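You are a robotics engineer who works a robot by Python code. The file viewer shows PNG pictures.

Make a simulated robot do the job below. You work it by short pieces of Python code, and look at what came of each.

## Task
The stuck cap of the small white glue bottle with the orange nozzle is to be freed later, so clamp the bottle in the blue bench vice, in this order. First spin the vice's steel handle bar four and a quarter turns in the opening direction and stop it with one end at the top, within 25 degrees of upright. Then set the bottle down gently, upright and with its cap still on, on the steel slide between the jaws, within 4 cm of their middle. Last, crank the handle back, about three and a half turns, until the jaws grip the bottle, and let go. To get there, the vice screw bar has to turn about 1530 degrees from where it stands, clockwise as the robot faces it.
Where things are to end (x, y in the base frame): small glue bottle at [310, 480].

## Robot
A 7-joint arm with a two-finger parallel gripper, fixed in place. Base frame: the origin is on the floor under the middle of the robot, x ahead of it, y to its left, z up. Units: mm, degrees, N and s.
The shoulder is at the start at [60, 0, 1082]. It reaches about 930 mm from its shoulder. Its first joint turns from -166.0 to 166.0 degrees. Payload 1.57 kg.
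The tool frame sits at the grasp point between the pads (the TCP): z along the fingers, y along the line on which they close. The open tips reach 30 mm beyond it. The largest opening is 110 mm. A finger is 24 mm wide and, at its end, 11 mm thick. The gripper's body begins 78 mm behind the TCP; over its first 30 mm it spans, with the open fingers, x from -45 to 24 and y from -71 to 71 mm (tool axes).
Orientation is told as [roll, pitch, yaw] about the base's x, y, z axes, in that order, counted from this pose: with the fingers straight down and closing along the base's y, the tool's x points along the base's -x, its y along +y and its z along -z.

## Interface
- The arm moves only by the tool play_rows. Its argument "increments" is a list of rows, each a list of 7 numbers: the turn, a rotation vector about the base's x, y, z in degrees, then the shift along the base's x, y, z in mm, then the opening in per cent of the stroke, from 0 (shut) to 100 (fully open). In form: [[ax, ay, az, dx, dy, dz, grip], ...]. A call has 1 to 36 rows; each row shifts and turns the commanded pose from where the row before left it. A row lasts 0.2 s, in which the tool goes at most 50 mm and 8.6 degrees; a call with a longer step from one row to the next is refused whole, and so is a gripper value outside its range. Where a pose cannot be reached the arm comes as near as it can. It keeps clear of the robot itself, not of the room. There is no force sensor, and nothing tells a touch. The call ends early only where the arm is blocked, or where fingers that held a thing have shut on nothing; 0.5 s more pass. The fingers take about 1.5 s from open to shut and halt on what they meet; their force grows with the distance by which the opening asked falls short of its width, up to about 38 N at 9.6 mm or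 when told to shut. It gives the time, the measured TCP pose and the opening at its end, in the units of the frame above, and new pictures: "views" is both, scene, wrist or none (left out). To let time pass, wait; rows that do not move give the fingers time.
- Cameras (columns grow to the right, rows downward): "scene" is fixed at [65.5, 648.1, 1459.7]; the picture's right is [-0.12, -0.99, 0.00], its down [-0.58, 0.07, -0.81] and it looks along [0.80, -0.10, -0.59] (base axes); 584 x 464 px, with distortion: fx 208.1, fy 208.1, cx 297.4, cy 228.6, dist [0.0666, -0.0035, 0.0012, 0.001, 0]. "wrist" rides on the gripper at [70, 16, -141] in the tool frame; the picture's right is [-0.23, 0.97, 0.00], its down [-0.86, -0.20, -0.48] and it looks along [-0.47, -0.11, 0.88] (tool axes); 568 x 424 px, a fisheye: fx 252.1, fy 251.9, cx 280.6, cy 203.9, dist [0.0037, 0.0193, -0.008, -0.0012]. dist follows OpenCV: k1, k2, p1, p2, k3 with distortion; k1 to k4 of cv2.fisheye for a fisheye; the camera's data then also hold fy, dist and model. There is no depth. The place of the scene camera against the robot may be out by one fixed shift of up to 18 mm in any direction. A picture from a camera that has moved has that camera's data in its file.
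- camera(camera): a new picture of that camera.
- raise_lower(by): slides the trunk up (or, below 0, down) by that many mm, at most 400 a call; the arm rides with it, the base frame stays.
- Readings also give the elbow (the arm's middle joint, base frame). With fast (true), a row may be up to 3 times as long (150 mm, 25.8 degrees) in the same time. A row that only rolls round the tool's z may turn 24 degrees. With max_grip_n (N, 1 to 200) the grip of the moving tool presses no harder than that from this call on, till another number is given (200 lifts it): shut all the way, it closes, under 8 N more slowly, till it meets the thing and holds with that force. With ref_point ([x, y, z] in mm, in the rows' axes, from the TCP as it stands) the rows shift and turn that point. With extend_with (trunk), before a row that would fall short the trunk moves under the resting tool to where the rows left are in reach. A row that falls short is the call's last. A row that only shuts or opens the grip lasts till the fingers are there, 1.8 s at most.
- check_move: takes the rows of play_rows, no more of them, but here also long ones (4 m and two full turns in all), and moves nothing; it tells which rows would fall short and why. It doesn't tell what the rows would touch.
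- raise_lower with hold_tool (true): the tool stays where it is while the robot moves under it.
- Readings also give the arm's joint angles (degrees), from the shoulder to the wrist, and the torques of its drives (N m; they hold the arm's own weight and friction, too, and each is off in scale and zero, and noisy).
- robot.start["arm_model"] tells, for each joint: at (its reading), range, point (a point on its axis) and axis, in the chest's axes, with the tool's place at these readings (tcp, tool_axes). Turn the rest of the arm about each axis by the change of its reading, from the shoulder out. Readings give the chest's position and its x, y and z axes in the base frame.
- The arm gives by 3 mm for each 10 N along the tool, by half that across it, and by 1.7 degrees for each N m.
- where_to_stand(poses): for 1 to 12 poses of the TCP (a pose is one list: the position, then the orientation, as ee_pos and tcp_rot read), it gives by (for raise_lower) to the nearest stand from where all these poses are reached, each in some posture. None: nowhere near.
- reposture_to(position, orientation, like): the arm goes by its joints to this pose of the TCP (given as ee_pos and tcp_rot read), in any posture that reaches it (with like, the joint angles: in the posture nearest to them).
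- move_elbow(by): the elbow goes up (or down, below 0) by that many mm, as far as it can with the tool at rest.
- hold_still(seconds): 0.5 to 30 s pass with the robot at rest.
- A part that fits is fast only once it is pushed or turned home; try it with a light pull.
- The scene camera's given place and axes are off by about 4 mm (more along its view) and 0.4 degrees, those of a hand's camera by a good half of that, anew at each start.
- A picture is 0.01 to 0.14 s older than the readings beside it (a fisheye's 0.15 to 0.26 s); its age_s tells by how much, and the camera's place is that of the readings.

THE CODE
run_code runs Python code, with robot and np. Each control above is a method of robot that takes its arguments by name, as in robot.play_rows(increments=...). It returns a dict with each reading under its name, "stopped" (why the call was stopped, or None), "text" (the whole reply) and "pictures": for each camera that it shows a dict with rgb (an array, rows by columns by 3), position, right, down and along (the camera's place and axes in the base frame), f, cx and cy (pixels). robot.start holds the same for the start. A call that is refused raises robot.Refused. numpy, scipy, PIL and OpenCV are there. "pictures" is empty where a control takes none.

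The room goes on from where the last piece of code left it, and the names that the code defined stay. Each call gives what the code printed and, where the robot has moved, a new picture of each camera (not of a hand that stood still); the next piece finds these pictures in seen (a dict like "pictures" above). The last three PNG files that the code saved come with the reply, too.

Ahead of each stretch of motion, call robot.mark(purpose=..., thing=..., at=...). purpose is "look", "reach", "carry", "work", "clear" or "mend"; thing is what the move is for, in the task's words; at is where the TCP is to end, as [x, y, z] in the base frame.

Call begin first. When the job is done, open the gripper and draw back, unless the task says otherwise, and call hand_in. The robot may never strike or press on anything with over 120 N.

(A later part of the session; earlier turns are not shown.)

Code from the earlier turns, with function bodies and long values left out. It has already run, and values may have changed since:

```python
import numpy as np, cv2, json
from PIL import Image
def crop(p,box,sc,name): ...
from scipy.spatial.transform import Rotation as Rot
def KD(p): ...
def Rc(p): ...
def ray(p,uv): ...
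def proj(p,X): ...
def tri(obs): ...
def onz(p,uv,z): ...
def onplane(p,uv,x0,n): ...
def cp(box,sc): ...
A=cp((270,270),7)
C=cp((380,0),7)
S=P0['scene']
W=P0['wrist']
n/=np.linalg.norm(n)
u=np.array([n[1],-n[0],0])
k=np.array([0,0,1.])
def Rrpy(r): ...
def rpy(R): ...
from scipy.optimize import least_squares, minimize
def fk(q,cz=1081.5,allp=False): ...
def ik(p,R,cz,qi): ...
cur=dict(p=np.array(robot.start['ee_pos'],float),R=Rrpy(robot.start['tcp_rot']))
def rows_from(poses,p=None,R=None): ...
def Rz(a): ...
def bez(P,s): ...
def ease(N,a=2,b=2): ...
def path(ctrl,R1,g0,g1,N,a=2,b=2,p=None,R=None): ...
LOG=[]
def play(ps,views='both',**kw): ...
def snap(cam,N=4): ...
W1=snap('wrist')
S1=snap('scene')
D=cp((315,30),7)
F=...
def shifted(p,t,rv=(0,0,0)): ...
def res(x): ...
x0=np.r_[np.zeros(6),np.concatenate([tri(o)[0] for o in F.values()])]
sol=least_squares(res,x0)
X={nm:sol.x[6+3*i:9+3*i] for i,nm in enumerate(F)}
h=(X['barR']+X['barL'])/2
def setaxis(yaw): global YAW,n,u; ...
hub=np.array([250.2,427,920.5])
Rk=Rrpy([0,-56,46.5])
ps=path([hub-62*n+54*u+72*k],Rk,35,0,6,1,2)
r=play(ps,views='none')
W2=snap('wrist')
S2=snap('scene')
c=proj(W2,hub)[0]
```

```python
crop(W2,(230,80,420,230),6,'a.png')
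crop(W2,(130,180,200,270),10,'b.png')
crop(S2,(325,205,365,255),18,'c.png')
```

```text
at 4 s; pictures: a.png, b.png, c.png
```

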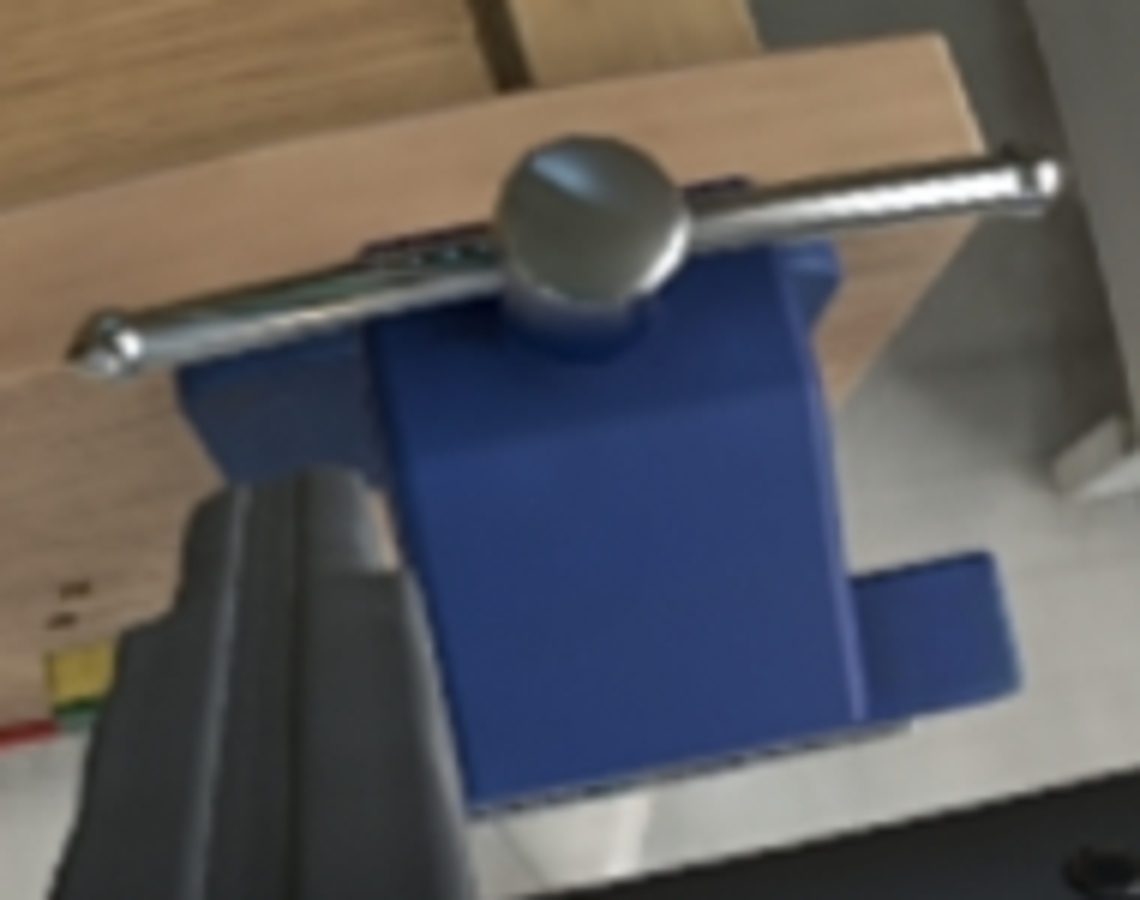

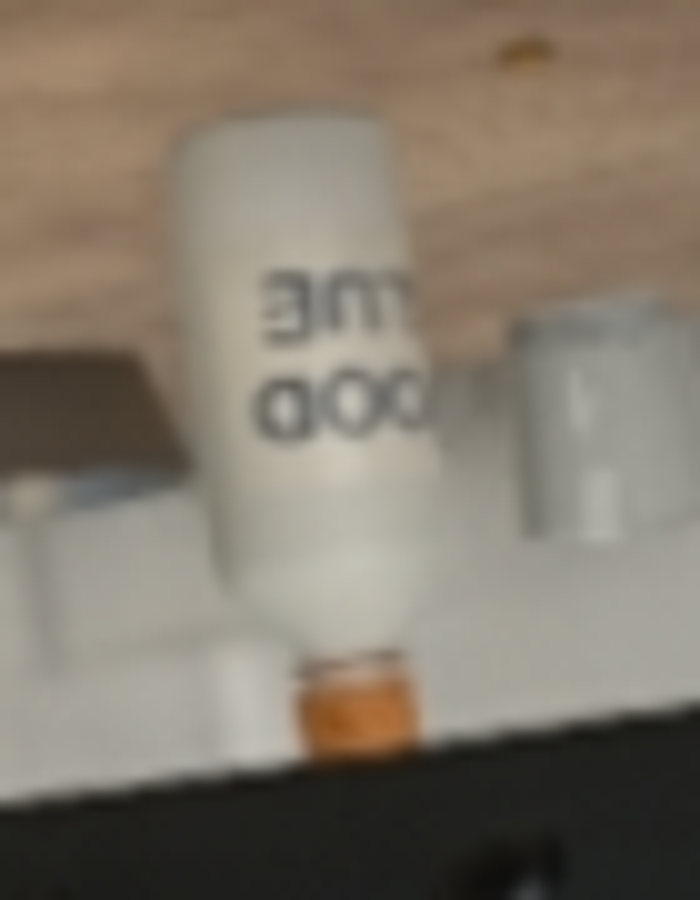

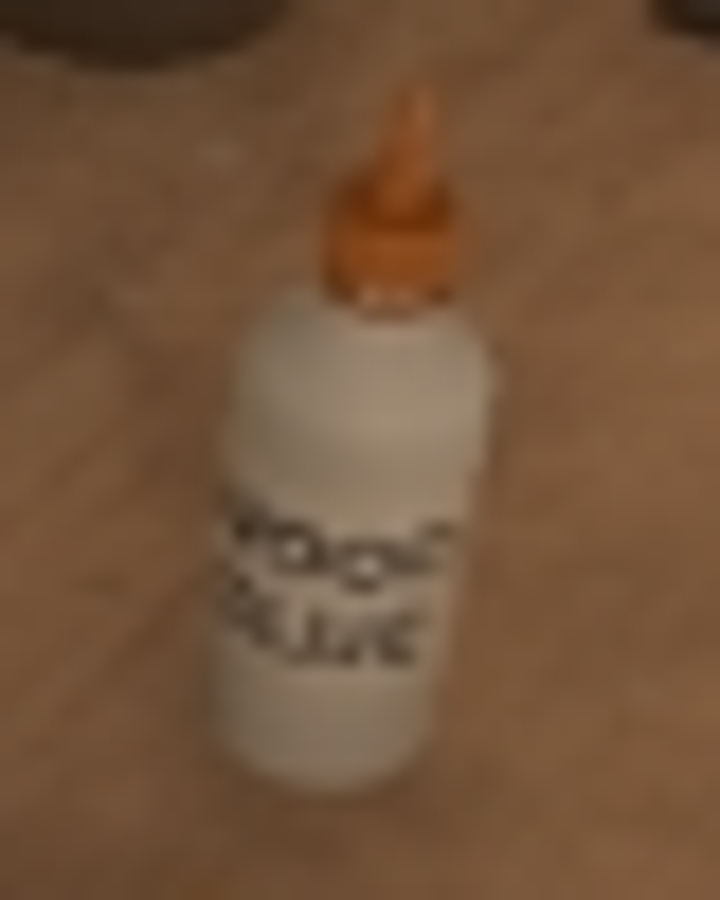

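```python
E=cp((230,80),6);G=cp((130,180),10);H=cp((325,205),18);I2=cp((330,280),7);I1=cp((420,250),7)
F['barR'].append((W2,E(106,347)));F['barL'].append((W2,E(1025,180)));F['hubfront']=F['hubfront'][:1]+[(W2,E(592,222))]
F['faceBR'].append((W2,E(358,247)));F['faceBL'].append((W2,E(752,176)));F['faceTR'].append((W2,E(390,460)));F['faceTL'].append((W2,E(812,376)))
F['capc']=[(W2,G(358,722)),(S,H(392,240))]
def wfix(p,x):
    R=Rc(p);return shifted(p,R@x[:3],R@x[3:6])
def model(x):
    hx,hy,hz,yaw,L,bw,fn,ft,fb,jw,mn,gap,jt,hf,ang=x[:15]
    nn=np.array([np.cos(np.radians(yaw)),np.sin(np.radians(yaw)),0]);uu=np.array([nn[1],-nn[0],0]);h=np.array([hx,hy,hz])
    P=lambda a,b,c:h+a*uu+b*nn+c*k
    s=np.sin(np.radians(ang))
    return dict(barR=P(L,0,-L*s),barL=P(-L,0,L*s),movR=P(jw,mn,jt),movL=P(-jw,mn,jt),fixR=P(jw,mn+gap,jt),fixL=P(-jw,mn+gap,jt),faceTR=P(bw,fn,ft),faceTL=P(-bw,fn,ft),faceBR=P(bw,fn,fb),faceBL=P(-bw,fn,fb),hubfront=P(0,hf,0),boltR=x[15:18],bench=x[18:21],capc=x[21:24])
def toolpt(r,v): return np.array(r['ee_pos'])+Rrpy(r['tcp_rot'])@np.array(v,float)
def res(x,pr=False):
    Ss=shifted(S,x[:3],x[3:6]);o=[];M=model(x[12:])
    for nm,ob in F.items():
        for p,uv in ob:
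            e=proj(Ss if p is S else wfix(p,x[6:12]),M[nm])[0]-uv;o+=list(e/0.6)
            if pr and np.abs(e).max()>1:print(nm,p['position'],e)
    for uv,v in ((I2(568,420),(-11,0,30)),):
        e=proj(Ss,toolpt(LOG[1],v))[0]-uv;o+=list(e/1.0)
        if pr:print('tip',e)
    return np.r_[o,x[:3]/12,x[3:6]/0.3,x[6:9]/1.7,x[9:12]/0.2]
x0=np.r_[np.zeros(12),hub,45.4,77,36,21,24,-17,72,73,55,80,-9,0,X['boltR'],X['bench'],710,375,1010]
sol=least_squares(res,x0,loss='soft_l1');res(sol.x,True);print(sol.x[:12].round(2).tolist());print(sol.x[12:])
XS=sol.x[:6];XW=sol.x[6:12]
fs=lambda p:shifted(p,XS[:3],XS[3:]); fw=lambda p:wfix(p,XW)
cov=np.linalg.inv(sol.jac.T@sol.jac);print(np.sqrt(np.diag(cov))[12:])
bot=sol.x[12+21:12+24]
def onaxis(p,uv,b):
    o,d=ray(p,uv); t=np.dot(b[:2]-o[:2],d[:2])/np.dot(d[:2],d[:2]); X=o+t*d
    return round(float(d[0]*(X[1]-b[1])-d[1]*(X[0]-b[0]))/np.hypot(*d[:2]),1),round(X[2],1)
for uv in ((170,160),(395,130),(192,400),(430,370),(218,570),(443,530),(355,665),(290,108)):print(uv,onaxis(fw(W2),G(*uv),bot))
for uv in ((418,85),(232,400),(490,410),(207,700),(432,720)):print(uv,onaxis(fs(S),H(*uv),bot))
print('tips in wrist',proj(fw(W2),[toolpt(LOG[1],(12,0,30))]),E(272,478))
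print(proj(fw(W),[toolpt(robot.start,(a,b,30)) for b in(-55,55) for a in(12,-12)]),[cp((100,120),3)(*v) for v in((310,170),(340,245),(757,75),(763,152))])
```

```text
barL [  65.5  648.1 1459.7] [ 0.7 -1.8]
movL [ 337.5  162.4 1349.4] [0.2 1.2]
faceTR [ 172.1  209.2 1148.9] [-1.9  0.7]
faceBR [ 126.1  241.  1012.5] [-1.6  0.1]
tip [-0.3 -0.2]
[-7.15, -4.58, 3.88, -0.07, 0.1, -0.04, 0.03, 0.56, 2.85, -0.38, -0.07, -0.0]
[ 254.3  423.   925.3   45.3   75.    35.3   20.6   21.7  -16.6   71.
   72.5   54.    77.1  -11.2    0.4  454.9  527.1  901.1  249.5  598.5
  878.5  711.   371.5 1017.8]
[0.9 1.7 1.2 0.3 0.6 0.4 0.9 0.7 0.8 0.6 1.2 1.  1.  1.1 0.3 1.8 2.8 2.6
 1.4 2.9 2.1 5.5 2.7 2.4]
(170, 160) (np.float64(-25.0), np.float64(883.9))
(395, 130) (np.float64(29.5), np.float64(883.6))
(192, 400) (np.float64(-26.6), np.float64(939.8))
(430, 370) (np.float64(30.1), np.float64(940.7))
(218, 570) (np.float64(-26.4), np.float64(978.9))
(443, 530) (np.float64(27.3), np.float64(977.7))
(355, 665) (np.float64(1.6), np.float64(1005.0))
(290, 108) (np.float64(5.0), np.float64(875.0))
(418, 85) (np.float64(0.2), np.float64(1056.4))
(232, 400) (np.float64(28.8), np.float64(970.2))
(490, 410) (np.float64(-26.5), np.float64(978.2))
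(207, 700) (np.float64(24.9), np.float64(882.6))
(432, 720) (np.float64(-26.8), np.float64(888.6))
tips in wrist [[278.2 161.9]] (274.9166666666667, 159.25)
[[206.6 177.9]
 [217.2 205.1]
 [353.9 145.2]
 [357.4 175.6]] [(203.0, 176.33333333333334), (213.0, 201.33333333333331), (352.0, 144.66666666666666), (354.0, 170.33333333333334)]
at 4 s; pictures: none, as the robot has not moved
```

```python
TIP=[(W2,toolpt(LOG[1],(12,0,30)),E(272,478))]+[(W,toolpt(robot.start,v),cp((100,120),3)(*uv)) for v,uv in zip([(a,b,30) for b in(-55,55) for a in(12,-12)],((310,170),(340,245),(757,75),(763,152)))]
for p,Xx,uv in TIP: print(proj(p,Xx)[0]-uv)
WV=[W,W1,W2]
def res2(x,pr=False):
    Ss=shifted(S,x[:3],x[3:6]);o=[];M=model(x[12:36])
    cams={id(S):Ss}
    for i,w in enumerate(WV): cams[id(w)]=shifted(wfix(w,x[6:12]),x[36+6*i:39+6*i],x[39+6*i:42+6*i])
    for nm,ob in F.items():
        for p,uv in ob:
            e=proj(cams[id(p)],M[nm])[0]-uv;o+=list(e/0.6)
            if pr and np.abs(e).max()>1:print(nm,p['position'],e)
    e=proj(Ss,toolpt(LOG[1],(-11,0,30)))[0]-I2(568,420);o+=list(e/1.0)
    if pr:print('tipS',e)
    for p,Xx,uv in TIP:
        e=proj(wfix(p,x[6:12]),Xx)[0]-uv;o+=list(e/1.2)
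        if pr:print('tipW',e)
    return np.r_[o,x[:3]/12,x[3:6]/0.3,x[6:9]/1.7,x[9:12]/0.2,x[36:]/np.tile([.5,.5,.5,.12,.12,.12],3)]
sol2=least_squares(res2,np.r_[sol.x,np.zeros(18)]);res2(sol2.x,True);print(sol2.x[:12].round(2).tolist());print(sol2.x[12:36]);print(sol2.x[36:].round(2).tolist())
cov=np.linalg.inv(sol2.jac.T@sol2.jac);print(np.sqrt(np.diag(cov))[12:36])
```

```text
[3.1 5.7]
[4.4 4.2]
[4.8 6. ]
[0.5 3.8]
[2.1 8. ]
barL [  65.5  648.1 1459.7] [ 0.4 -1.2]
movL [ 337.5  162.4 1349.4] [0.5 1.1]
faceTR [ 172.1  209.2 1148.9] [-1.6  0.4]
faceTR [ 126.1  241.  1012.5] [ 1.3 -0.1]
faceBR [ 126.1  241.  1012.5] [-1.2  0.2]
tipS [ 0.7 -0. ]
tipW [0.1 0.1]
tipW [ 1. -1.]
tipW [1.5 1.3]
tipW [-1.6 -1.9]
tipW [0.2 2.9]
[-7.98, -0.64, 6.95, -0.1, 0.11, -0.02, 1.63, 3.0, 2.17, -0.21, 0.15, -0.07]
[ 253.8  426.2  926.4   45.3   75.9   35.4   20.8   22.1  -16.6   71.5
   72.6   54.2   78.1  -10.7    0.1  454.6  530.4  903.2  248.7  602.
  880.4  711.5  375.1 1019.7]
[-0.17, -0.01, -0.04, -0.01, 0.05, 0.03, 0.22, -0.01, 0.11, 0.06, -0.05, -0.04, -0.08, -0.05, -0.06, -0.03, -0.01, 0.01]
[0.9 1.2 1.  0.2 0.5 0.3 0.7 0.6 0.6 0.5 0.9 0.8 0.9 0.9 0.3 1.8 2.2 2.1
 1.4 2.4 2.  5.1 2.1 2. ]
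at 4 s; pictures: none, as the robot has not moved
```

```python
XS=sol2.x[:6];XW=sol2.x[6:12];VM=sol2.x[12:36].copy()
hub0=VM[:3].copy();setaxis(VM[3]);bot=VM[21:24].copy()
RF=56.;DN=10.
def crank(phi,travel,Rf=None):
    Rf=RF if Rf is None else Rf
    a=np.radians(phi);c=hub0-n*travel+Rf*(np.sin(a)*u+np.cos(a)*k);z=Rk[:,2]
    return c-z*DN/np.dot(z,n)
PITCH=4.0
trav=lambda phi:max(0,(phi-70))/360*PITCH
ps=path([crank(52,0)],Rk,0,0,4,1,1)
ps2=[(crank(f,trav(f)),Rk,0) for f in 52+(523.7-52)*ease(26,2,2)]
print(robot.check_move(increments=rows_from(ps+ps2))['text'])
robot.mark(purpose='work',thing="vice's steel handle bar",at=[float(x) for x in ps2[-1][0]])
r=play(ps+ps2,views='none')
W3=snap('wrist');S3=snap('scene')
crop(W3,(190,90,400,290),5,'a.png')
crop(S3,(270,270,420,410),7,'b.png')
```

```text
every row is in reach
clock: 9.3
ee_pos: [272.8, 386.6, 969.3]
tcp_rot: [0.9, -56.6, 46.1]
width: 13.1
joint angles: [-81.0, -37.0, 51.3, 124.3, 28.1, -8.8, 25.5]
joint torques: [-0.07, -4.84, -9.64, -8.42, 0.75, -0.95, 0.0]
elbow: [55.1, -22.6, 1349.1]
joints allow a turn about the tool's z of: [150.0, -200.0]
trunk travel left (down, up): [-489.0, 101.0]
chest position: [1.1, -0.3, 1081.5]
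chest axes: [[1.0, -0.0008, -0.0001], [0.0008, 1.0, 0.0], [0.0001, 0.0, 1.0]]
stopped in row 25: the arm was blocked; the commanded pose is now the measured one
cmd [254.5 404.3 879.4] [  0.  -56.   46.5] err [ 18.3 -17.7  89.9]
at 9 s; pictures: scene, wrist, a.png, b.png
```

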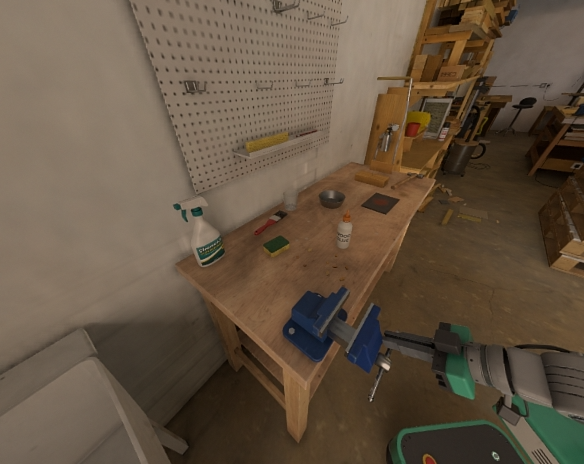

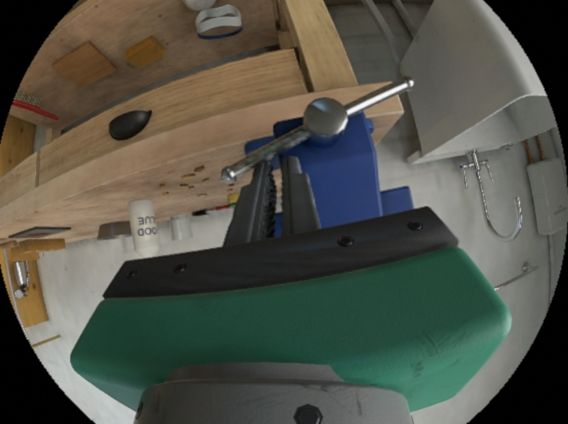

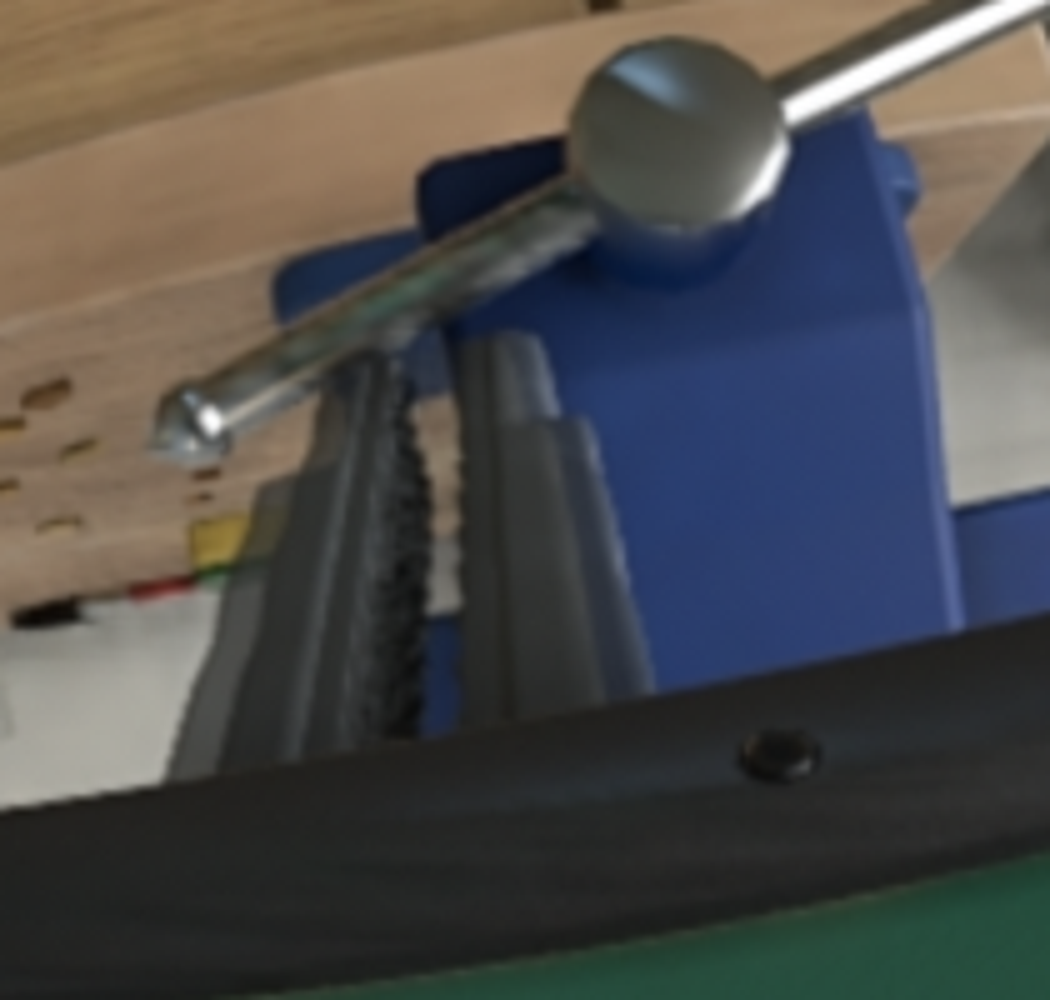

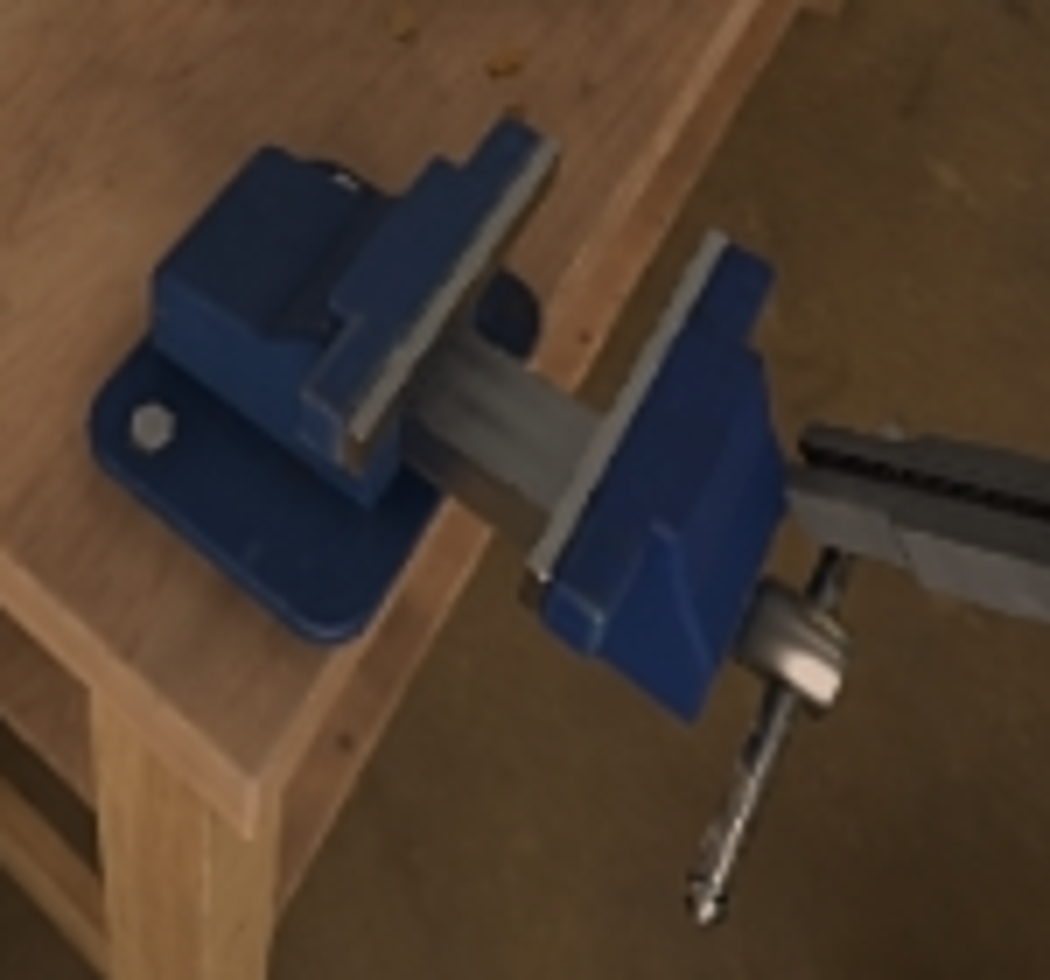

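```python
cur['p']=np.array(r['ee_pos']);cur['R']=Rrpy(r['tcp_rot'])
W3=snap('wrist');S3=snap('scene')
print(W3['position'])
crop(W3,(210,65,430,250),5,'a.png')
crop(S3,(350,300,430,410),10,'b.png')
loc=lambda X:np.array([u,n,k])@(np.array(X)-hub0)
for a,b in (((697,222),(716,231)),((515,553),(531,568))):
    print(loc(onz(fs(S),A(*a),1004.5)),loc(onz(fs(S),A(*b),1004.5)))
print('tcp',loc(r['ee_pos']))
for v in ((-12,17.5,30),(12,17.5,30),(-12,6.5,30),(-12,-17.5,30),(12,-17.5,30)):print(v,loc(toolpt(r,v)))
allp=ps+ps2
for i in range(19,26):print(i+1,loc(allp[i][0]))
```

```text
[153.3 284.  987.7]
[70.7 73.  78.1] [71.4 66.3 78.1]
[-70.2  72.5  78.1] [-70.9  66.9  78.1]
tcp [ 41.4 -14.8  42.9]
(-12, 17.5, 30) [23.  16.4 36.5]
(12, 17.5, 30) [23.2  3.2 16.5]
(-12, 6.5, 30) [34.  16.7 36.5]
(-12, -17.5, 30) [58.  17.3 36.2]
(12, -17.5, 30) [58.1  4.1 16.2]
20 [-12.6 -13.1  61.3]
21 [  6.5 -13.3  62.4]
22 [ 24.9 -13.5  57. ]
23 [ 40.3 -13.7  45.8]
24 [ 51.1 -13.9  30. ]
25 [ 56.  -14.2  11.5]
26 [ 54.4 -14.4  -7.5]
at 9 s; pictures: a.png, b.png
```

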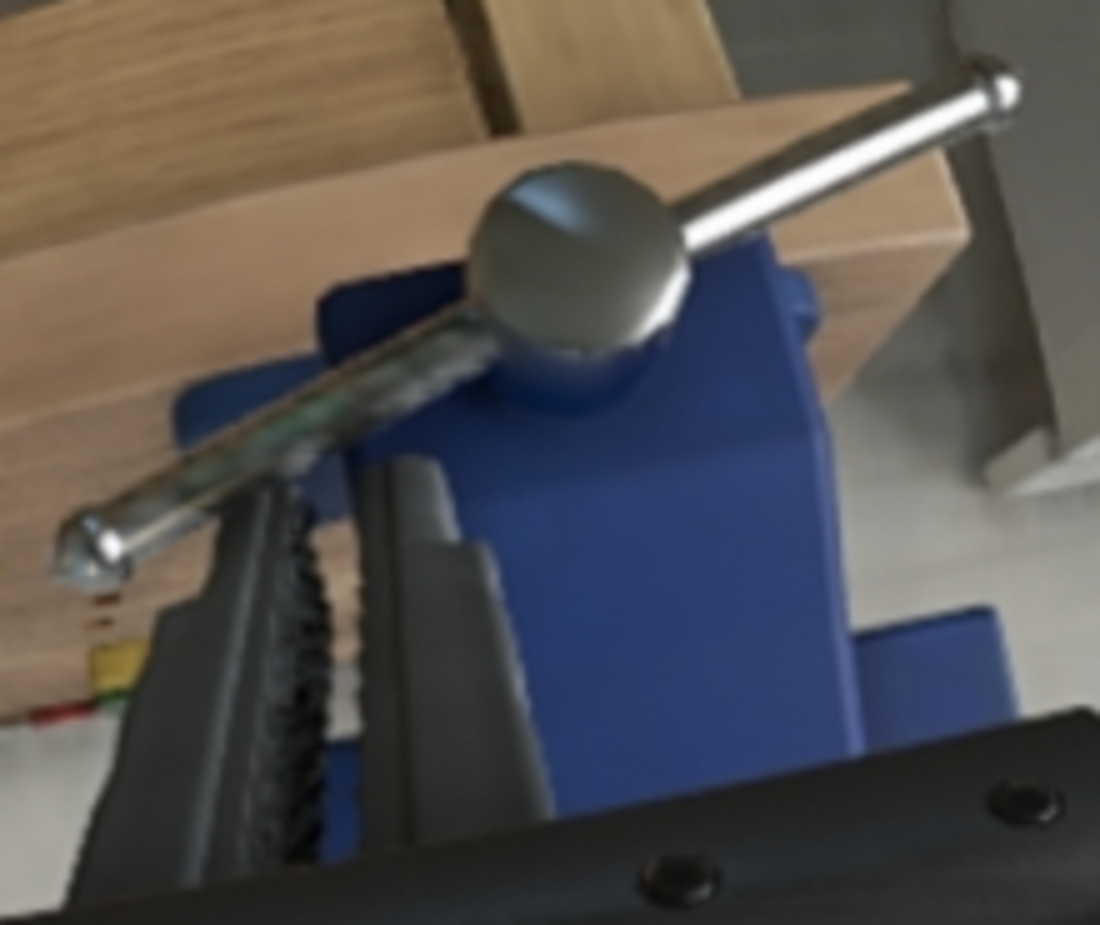

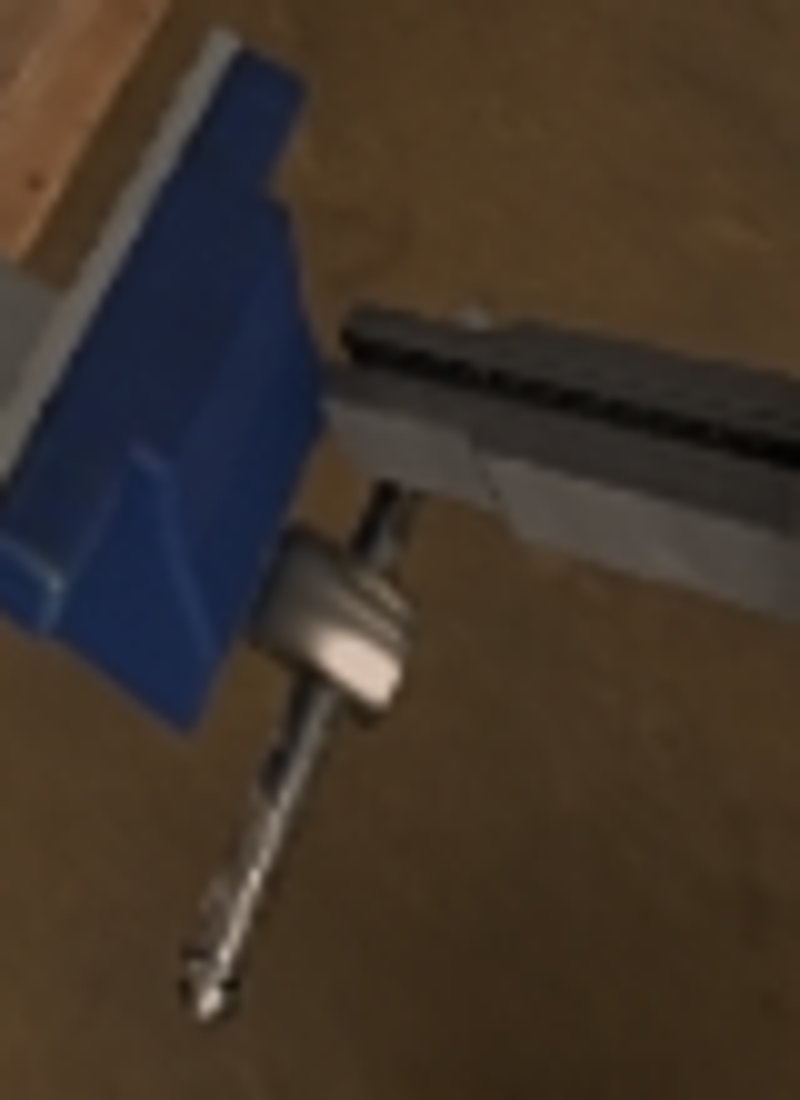

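```python
J=cp((210,65),5);K3=cp((350,300),10)
def barfit(obsA,obsB,obsH,th0,t0):
    def f(x):
        a=np.radians(x[0]);c=hub0-n*x[1]+x[2]*u+x[3]*k;e=np.sin(a)*u+np.cos(a)*k;o=[]
        for p,uv in obsA:o+=list(proj(p,c+VM[4]*e)[0]-uv)
        for p,uv in obsB:o+=list(proj(p,c-VM[4]*e)[0]-uv)
        for p,uv in obsH:o+=list(proj(p,c+VM[13]*n)[0]-uv)
        return np.r_[o,x[2:]*0.3]
    s=least_squares(f,[th0,t0,0,0]);print('angle,travel,du,dk',s.x,'res',s.fun);return s.x
barfit([(fw(W3),J(92,550))],[(fw(W3),J(988,92)),(fs(S),K3(208,990))],[(fw(W3),J(577,260))],75,6)
print('crease R',*[loc(x) if i==0 else x for i,x in enumerate(tri([(fw(W1),D(468,607)),(fw(W),C(408,240)),(fs(S),A(750,385))]))])
print('crease L',*[loc(x) if i==0 else x for i,x in enumerate(tri([(fw(W1),D(822,478)),(fw(W),C(540,52))]))])
for uv in ((470,607),(530,790),(392,468)): print('R',loc(onplane(fw(W1),D(*uv),hub0+35.4*u,u)))
for uv in ((822,478),(900,645),(738,330)): print('L',loc(onplane(fw(W1),D(*uv),hub0-35.4*u,u)))
for uv in ((693,660),(668,590),(655,522),(675,710)): print('S',loc(onplane(fs(S),A(*uv),hub0-35.4*u,u)))
print(proj(fs(S),[toolpt(r,v) for v in ((-12,17.5,30),(12,17.5,30),(-12,-6.5,30))]),K3(322,405),K3(375,482),K3(342,330))
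```

```text
angle,travel,du,dk [73.1  5.3  0.4 -0.4] res [-0.2  0.2 -0.3  0.3  0.2 -0.4  0.5 -0.4  0.1 -0.1]
crease R [36.6 33.7 50.1] [5.5, 1.1, 6.4]
crease L [-37.6  36.2  45.7] [1.0, 1.0]
R [35.4 19.3 56.1]
R [35.4 49.3 73.3]
R [35.4 12.1 29.4]
L [-35.4  30.7  50.3]
L [-35.4  45.2  77.4]
L [-35.4  19.2  23. ]
S [-35.4  21.4  21. ]
S [-35.4  34.4  47.8]
S [-35.4  43.8  77. ]
S [-35.4  20.7 -14. ]
[[381.6 340. ]
 [385.5 348.1]
 [384.8 331.7]] (381.75, 340.05) (387.05, 347.75) (383.75, 332.55)
at 9 s; pictures: none, as the robot has not moved
```

```python
PITCH=6.0
def fc(phi):
    a=np.radians(phi);return np.array([57*np.sin(a),5.5+59*np.cos(a)])
def crank(phi,travel,dn=None):
    c2=fc(phi);c=hub0-n*travel+c2[0]*u+c2[1]*k;z=Rk[:,2]
    dn=13.5-1.7*np.sin(np.radians(phi)) if dn is None else dn
    return c-z*dn/np.dot(z,n)
from scipy.optimize import brentq
def theta_of(phi,sg=1):
    c=fc(phi)
    def f(th):
        a=np.radians(th);t=sg*np.array([np.cos(a),-np.sin(a)])
        return c@t+11*abs(t[0])+14.5*abs(t[1])+4.7*np.hypot(t[0],t[1]/0.83)
    return brentq(f,phi-5*sg,phi+50*sg)
def phi_of(th,sg=1): return brentq(lambda f:theta_of(f,sg)-th,th-45*sg,th)
trav=lambda phi,sg=1:(theta_of(phi,sg)-90)/360*PITCH
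f0=phi_of(433);f1=phi_of(990);print(f0,f1,loc(crank(f0,trav(f0))),loc(cur['p']))
ps=[(crank(f0,trav(f0)),Rk,0)]+[(crank(f,trav(f)),Rk,0) for f in f0+(f1-f0)*ease(33,4,2)]
print(robot.check_move(increments=rows_from(ps))['text'])
def play(ps,views='none',**kw):
    r=robot.play_rows(increments=rows_from(ps),views=views,**kw);LOG.append(r)
    if r['stopped']: cur['p']=np.array(r['ee_pos']);cur['R']=Rrpy(r['tcp_rot'])
    else: cur['p']=np.array(ps[-1][0]);cur['R']=ps[-1][1]
    print(r['text']); print('cmd',cur['p'],rpy(cur['R']),'err(u,n,k)',np.array([u,n,k])@(np.array(r['ee_pos'])-cur['p']))
    return r
robot.mark(purpose='work',thing="vice's steel handle bar",at=[float(x) for x in ps[-1][0]])
r=play(ps)
W4=snap('wrist');S4=snap('scene')
crop(W4,(210,80,450,260),4.5,'a.png')
crop(S4,(270,270,420,410),7,'b.png')
```

```text
416.3316799182314 964.2172399216566 [ 47.7 -17.8  46.4] [ 41.4 -14.8  42.9]
every row is in reach
clock: 16.7
ee_pos: [196.5, 441.5, 915.1]
tcp_rot: [-0.2, -55.7, 46.5]
width: 0.2
joint angles: [-100.6, -24.0, 63.0, 106.7, 42.5, -4.5, 42.2]
joint torques: [-0.6, -9.52, -11.63, -8.47, 1.71, -1.56, 0.05]
elbow: [47.6, 63.1, 1320.4]
joints allow a turn about the tool's z of: [130.0, -220.0]
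trunk travel left (down, up): [-489.0, 101.0]
chest position: [-0.9, -0.3, 1078.1]
chest axes: [[1.0, 0.0006, 0.0001], [-0.0006, 1.0, 0.0], [-0.0001, 0.0, 1.0]]
cmd [196.4 440.7 916.4] [  0.  -56.   46.5] err(u,n,k) [-0.5  0.6 -1.3]
at 17 s; pictures: scene, wrist, a.png, b.png
```

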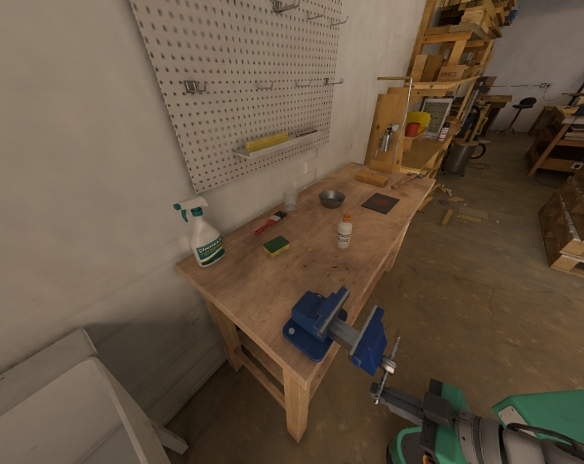

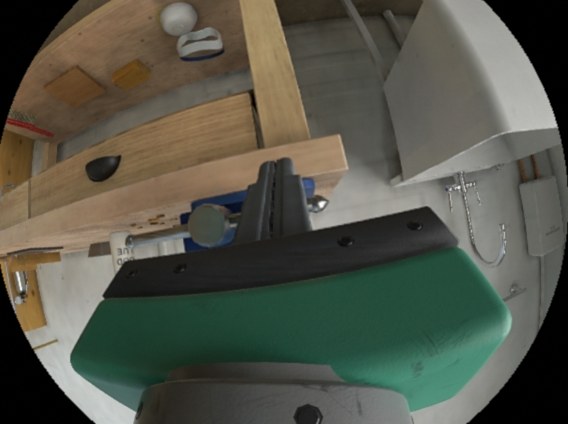

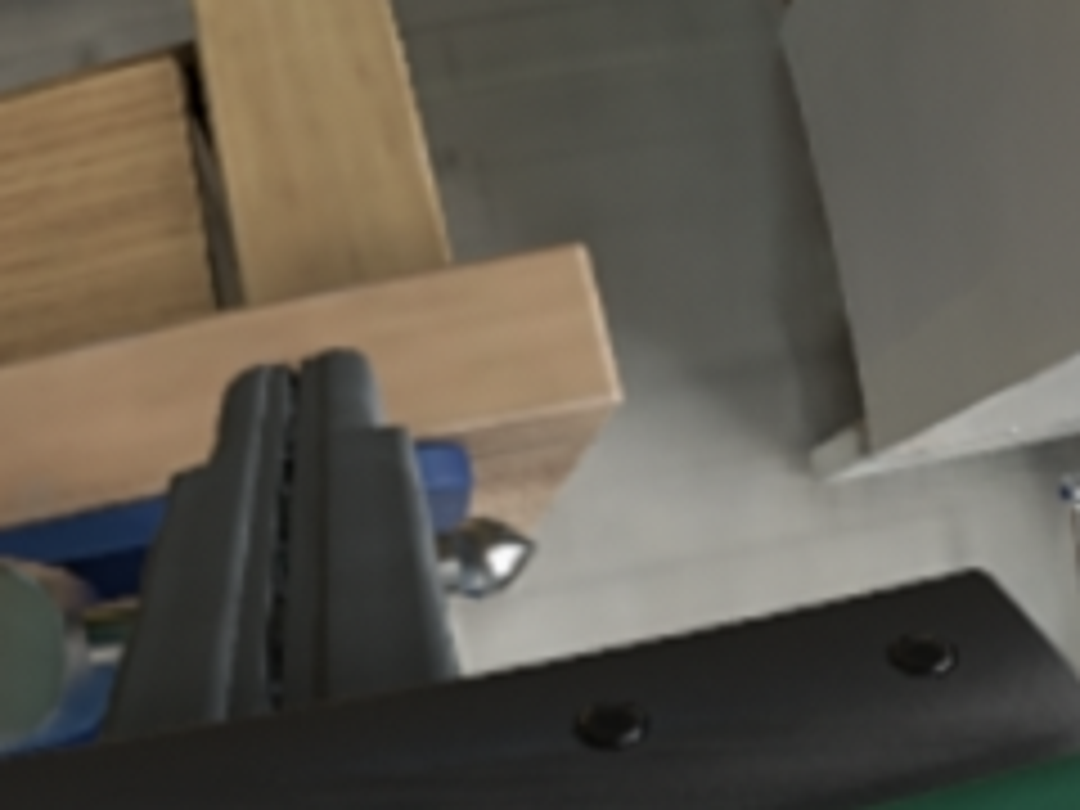

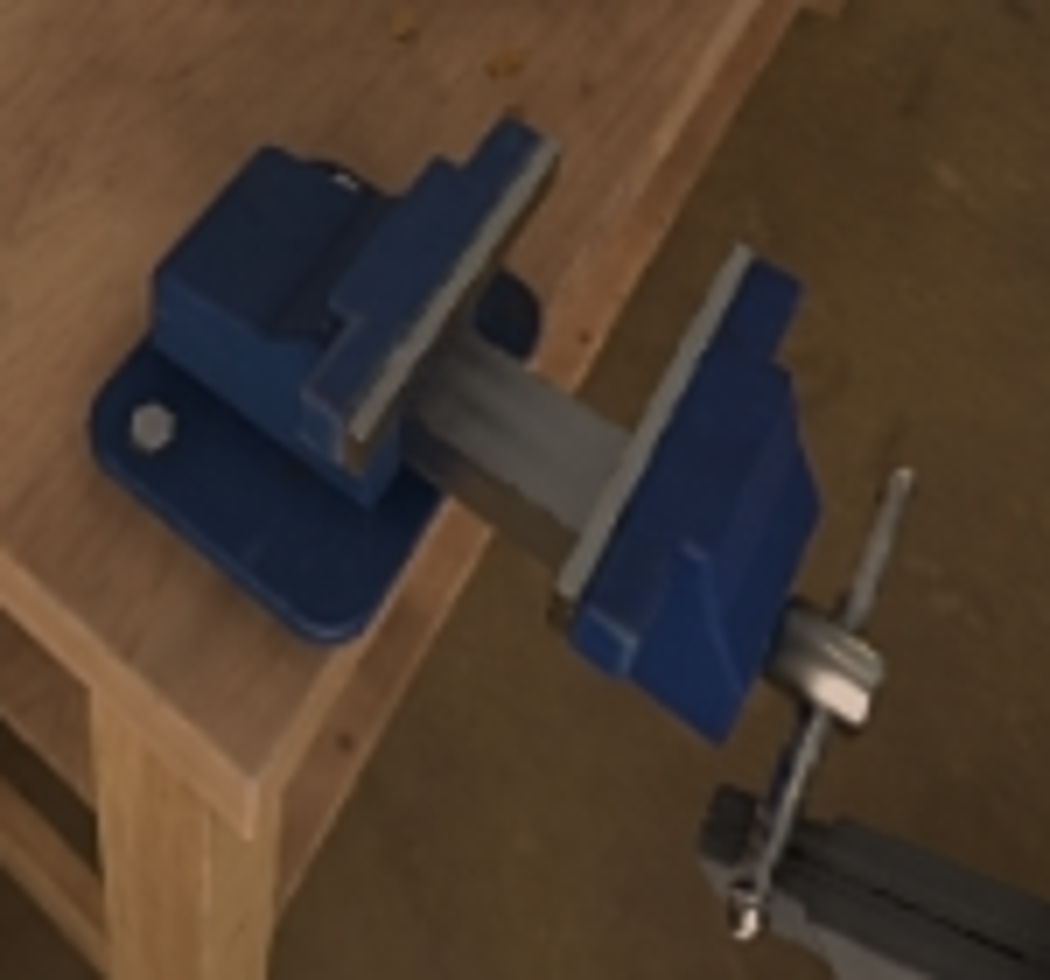

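```python
from scipy.ndimage import map_coordinates
def jawprof(Sx):
    ns=np.arange(25,145,0.25);us=np.linspace(-60,60,41)
    P=hub0+ns[:,None,None]*n+us[None,:,None]*u+78.1*k
    uv=proj(fs(S),P.reshape(-1,3));im=Sx['rgb'].astype(float)
    g=map_coordinates(im[...,2]-im[...,0],[uv[:,1],uv[:,0]],order=1).reshape(len(ns),-1).mean(1)
    return ns,g
def jawtravel(Sx):
    ns,g0=jawprof(S2);_,g=jawprof(Sx);m=(ns>58)&(ns<71)
    ts=np.arange(-3,32,0.05);return ts[np.argmax([np.corrcoef(g0[m],np.interp(ns[m]-t,ns,g))[0,1] for t in ts])]
print(jawtravel(S),jawtravel(S3),jawtravel(S4))
L4=cp((210,80),4.5)
barfit([(fw(W4),L4(482,557)),(fs(S),A(746,908))],[(fs(S),A(901,484))],[],270,15)
```

```text
-1.0658141036401503e-14 5.5999999999999694 14.899999999999935
angle,travel,du,dk [270.4  14.3   1.3  -1.3] res [ 0.3 -0.1  0.4 -0.2 -0.1 -0.4  0.4 -0.4]
at 17 s; pictures: none, as the robot has not moved
```

```python
f0=phi_of(990);f1=phi_of(1619)
ps=[(crank(f,trav(f)),Rk,0) for f in f0+(f1-f0)*ease(36,2,3)]
c=robot.check_move(increments=rows_from(ps));print(c['text'])
if 'every row' in c['text']:
    robot.mark(purpose='work',thing="vice's steel handle bar",at=[float(x) for x in ps[-1][0]])
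    r=play(ps)
    W5=snap('wrist');S5=snap('scene');print(jawtravel(S5))
    crop(S5,(270,270,420,410),7,'b.png')
```

```text
every row is in reach
clock: 24.3
ee_pos: [240.4, 386.2, 885.1]
tcp_rot: [-0.1, -55.9, 46.5]
width: 0.1
joint angles: [-91.4, -33.3, 69.7, 114.8, 37.2, -14.0, 39.7]
joint torques: [-1.36, -5.62, -9.02, -6.31, 0.71, -0.86, 0.01]
elbow: [61.3, 36.1, 1311.8]
joints allow a turn about the tool's z of: [140.0, -220.0]
trunk travel left (down, up): [-489.0, 101.0]
chest position: [-0.8, -0.4, 1078.0]
chest axes: [[1.0, 0.0001, -0.0001], [-0.0001, 1.0, 0.0001], [0.0001, -0.0001, 1.0]]
cmd [238.9 386.8 884.3] [  0.  -56.   46.5] err(u,n,k) [1.5 0.7 0.8]
25.299999999999898
at 24 s; pictures: scene, wrist, b.png
```

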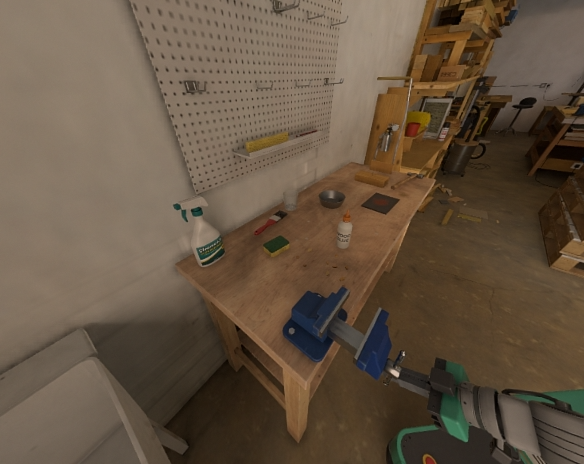

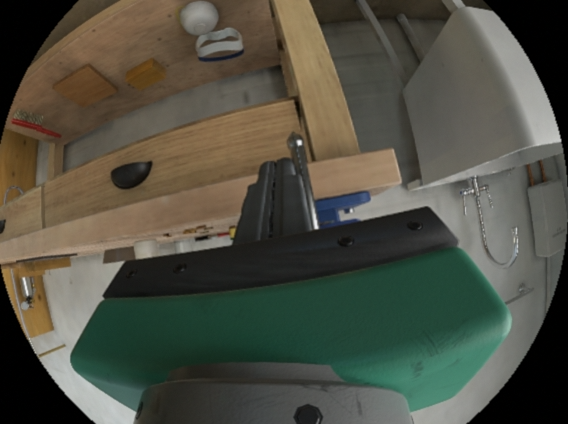

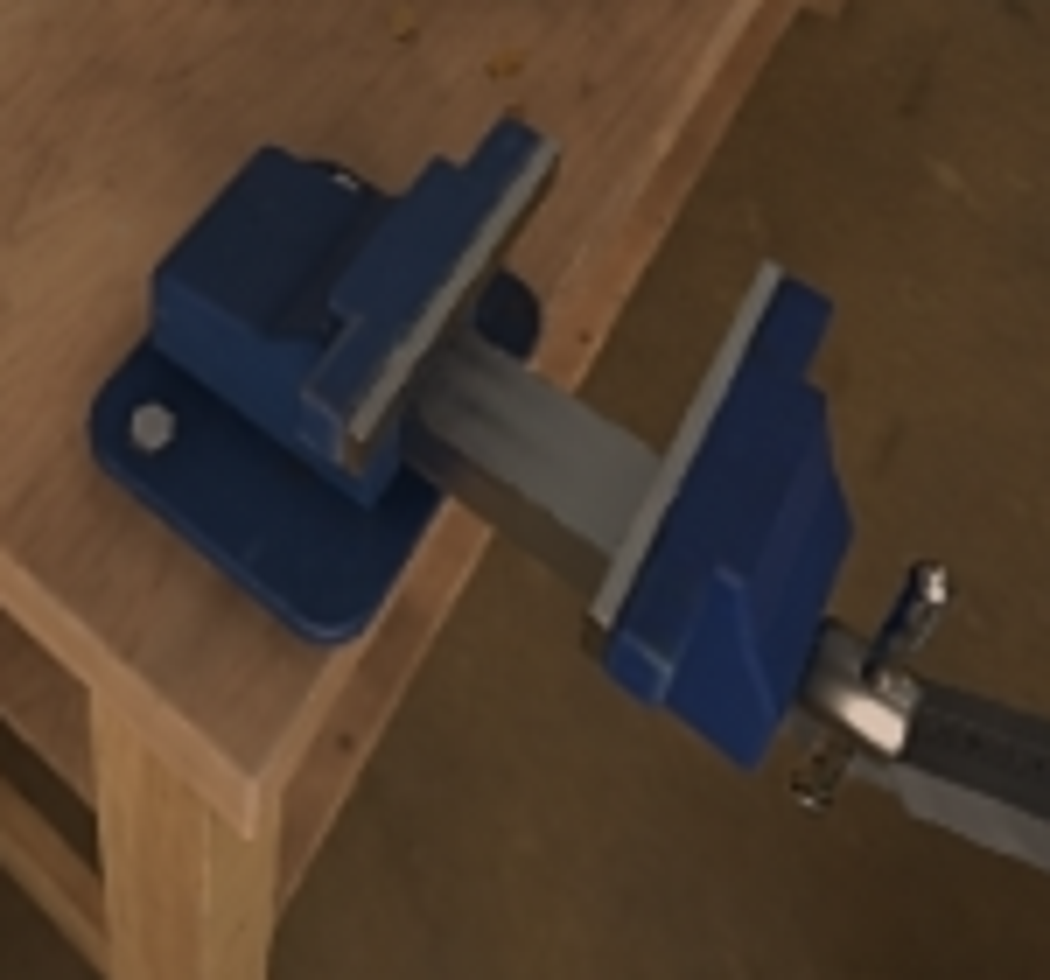

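```python
barfit([(fw(W5),(295,140.5)),(fs(S),A(812,790))],[(fs(S),A(930,583))],[],180,25)
for z in (940,945,950,955):
    print(z,[loc(onz(fs(S),A(*uv),z)) for uv in ((472,327),(660,459),(450,443),(608,555))])
print('slide corner in W0 on fixed face');
for nn in (127,132,137):
    print(nn,[loc(onplane(fw(W),C(*uv),hub0+nn*n,n)) for uv in ((678,378),(603,485))], loc(onplane(fs(S),A(468,325),hub0+nn*n,n)),loc(onplane(fs(S),A(408,412),hub0+nn*n,n)))
print(loc(tri([(fw(W),C(678,378)),(fs(S),A(408,412))])[0]),loc(tri([(fw(W),C(603,485)),(fs(S),A(468,325))])[0]))
print('jaw plate bottom',loc(onplane(fw(W),C(597,622),hub0+126.8*n,n)),loc(onplane(fw(W1),D(357,988),hub0+126.8*n,n)))
print('bench',tri([(fw(W4),L4(621,398)),(fw(W3),J(968,232)),(fw(W1),D(893,340)),(fs(S),A(258,785))]))
print('bottle',bot,loc(bot))
for pitch in (-50,-56,-65):
  for yaw in (20,30,45):
    print(pitch,yaw,robot.where_to_stand(poses=[[float(bot[0]),float(bot[1]),965,0,pitch,yaw],[float(bot[0]),float(bot[1]),1110,0,pitch,yaw]])['text'])
crop(S5,(315,305,375,360),16,'a.png')
```

```text
angle,travel,du,dk [179.5  24.8   1.   -1.5] res [ 0.1  0.1 -0.1 -0.1  0.1  0.2  0.3 -0.4]
940 [array([ 23.7, 130. ,  13.6]), array([21.4, 54.2, 13.6]), array([-20.3, 115. ,  13.6]), array([-19.8,  55.2,  13.6])]
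945 [array([ 20.7, 129. ,  18.6]), array([18.3, 53.8, 18.6]), array([-22.9, 114.1,  18.6]), array([-22.4,  54.9,  18.6])]
950 [array([ 17.7, 127.9,  23.6]), array([15.3, 53.5, 23.6]), array([-25.5, 113.1,  23.6]), array([-25. ,  54.6,  23.6])]
955 [array([ 14.7, 126.9,  28.6]), array([12.3, 53.2, 28.6]), array([-28.1, 112.2,  28.6]), array([-27.6,  54.2,  28.6])]
slide corner in W0 on fixed face
127 [array([-13.1, 127. ,  26.4]), array([ 27.5, 127. ,  23.6])] [ 10.3 127.   35.4] [-33.3 127.   39.1]
132 [array([-18.2, 132. ,  18.6]), array([ 23.2, 132. ,  15.7])] [ 24.5 132.   11.9] [-21.1 132.   15.8]
137 [array([-23.4, 137. ,  10.7]), array([ 18.8, 137. ,   7.8])] [ 38.7 137.  -11.5] [ -9.  137.   -7.5]
[-20.4 133.   15.4] [ 22.8 131.8  15.2]
jaw plate bottom [ 72.2 126.8  55.6] [ 71.2 126.8  55.5]
bench (array([248.2, 602.3, 878.8]), [0.8, 1.5, 0.7, 0.8])
bottle [ 711.5  375.1 1019.7] [361.4 285.5  93.3]
-50 20 by: 100.0
-50 30 by: 100.0
-50 45 by: 100.0
-56 20 by: 100.0
-56 30 by: 100.0
-56 45 by: 100.0
-65 20 by: 0.0
-65 30 by: 0.0
-65 45 by: 0.0
at 24 s; pictures: scene, wrist, a.png
```

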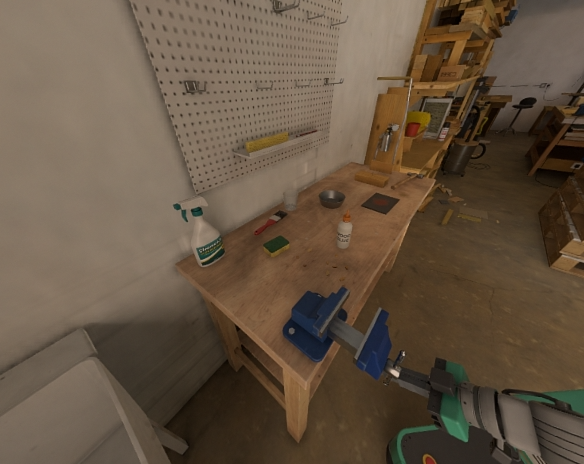

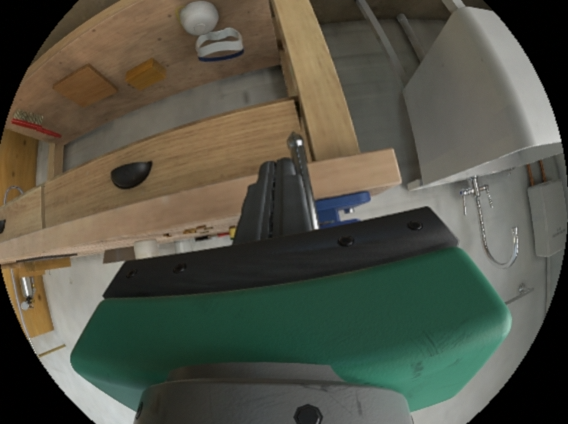

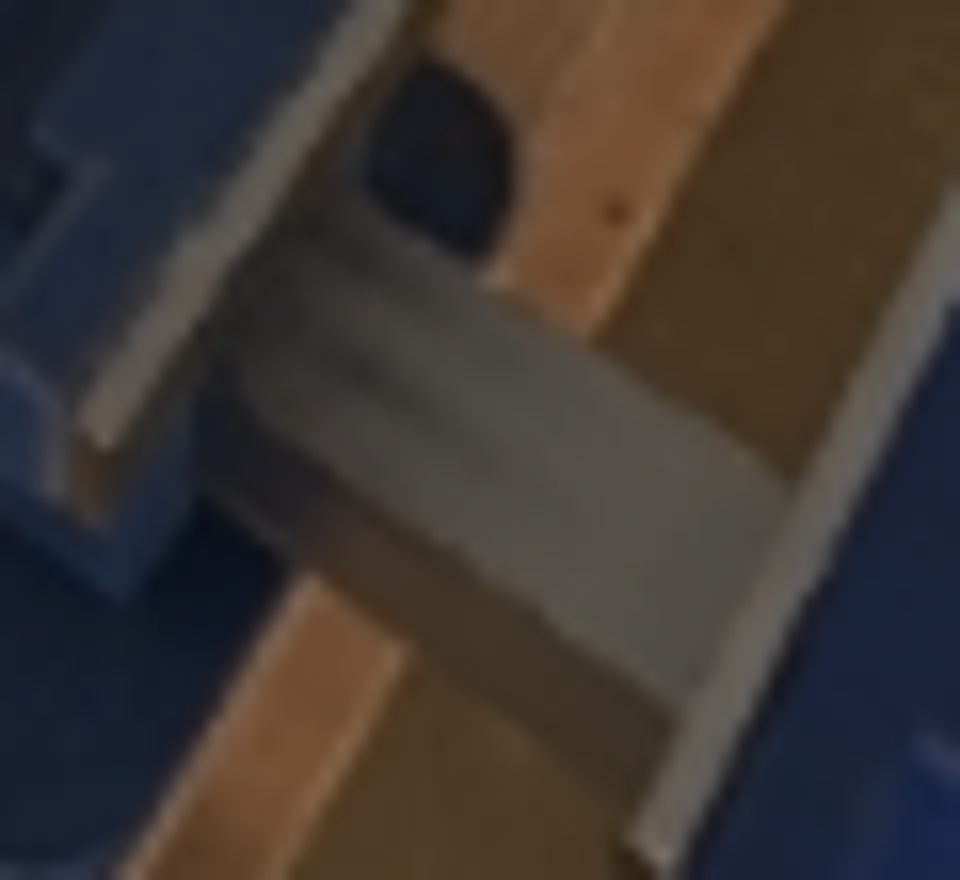

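```python
def rect(Sx,z=15.3):
    ns=np.arange(135,35,-0.125);us=np.arange(24,-24,-0.2)
    P=hub0+ns[None,:,None]*n+us[:,None,None]*u+z*k
    uv=proj(fs(S),P.reshape(-1,3));g=map_coordinates(Sx['rgb'].astype(float).mean(2),[uv[:,1],uv[:,0]],order=3).reshape(len(us),-1)
    return np.clip((g-40)*6,0,255).astype(np.uint8)
Image.fromarray(np.vstack([rect(x) for x in (S2,S3,S4,S5)])).save('a.png')
crop(W3,(115,190,175,265),12,'b.png')
```

```text
at 24 s; pictures: a.png, b.png
```

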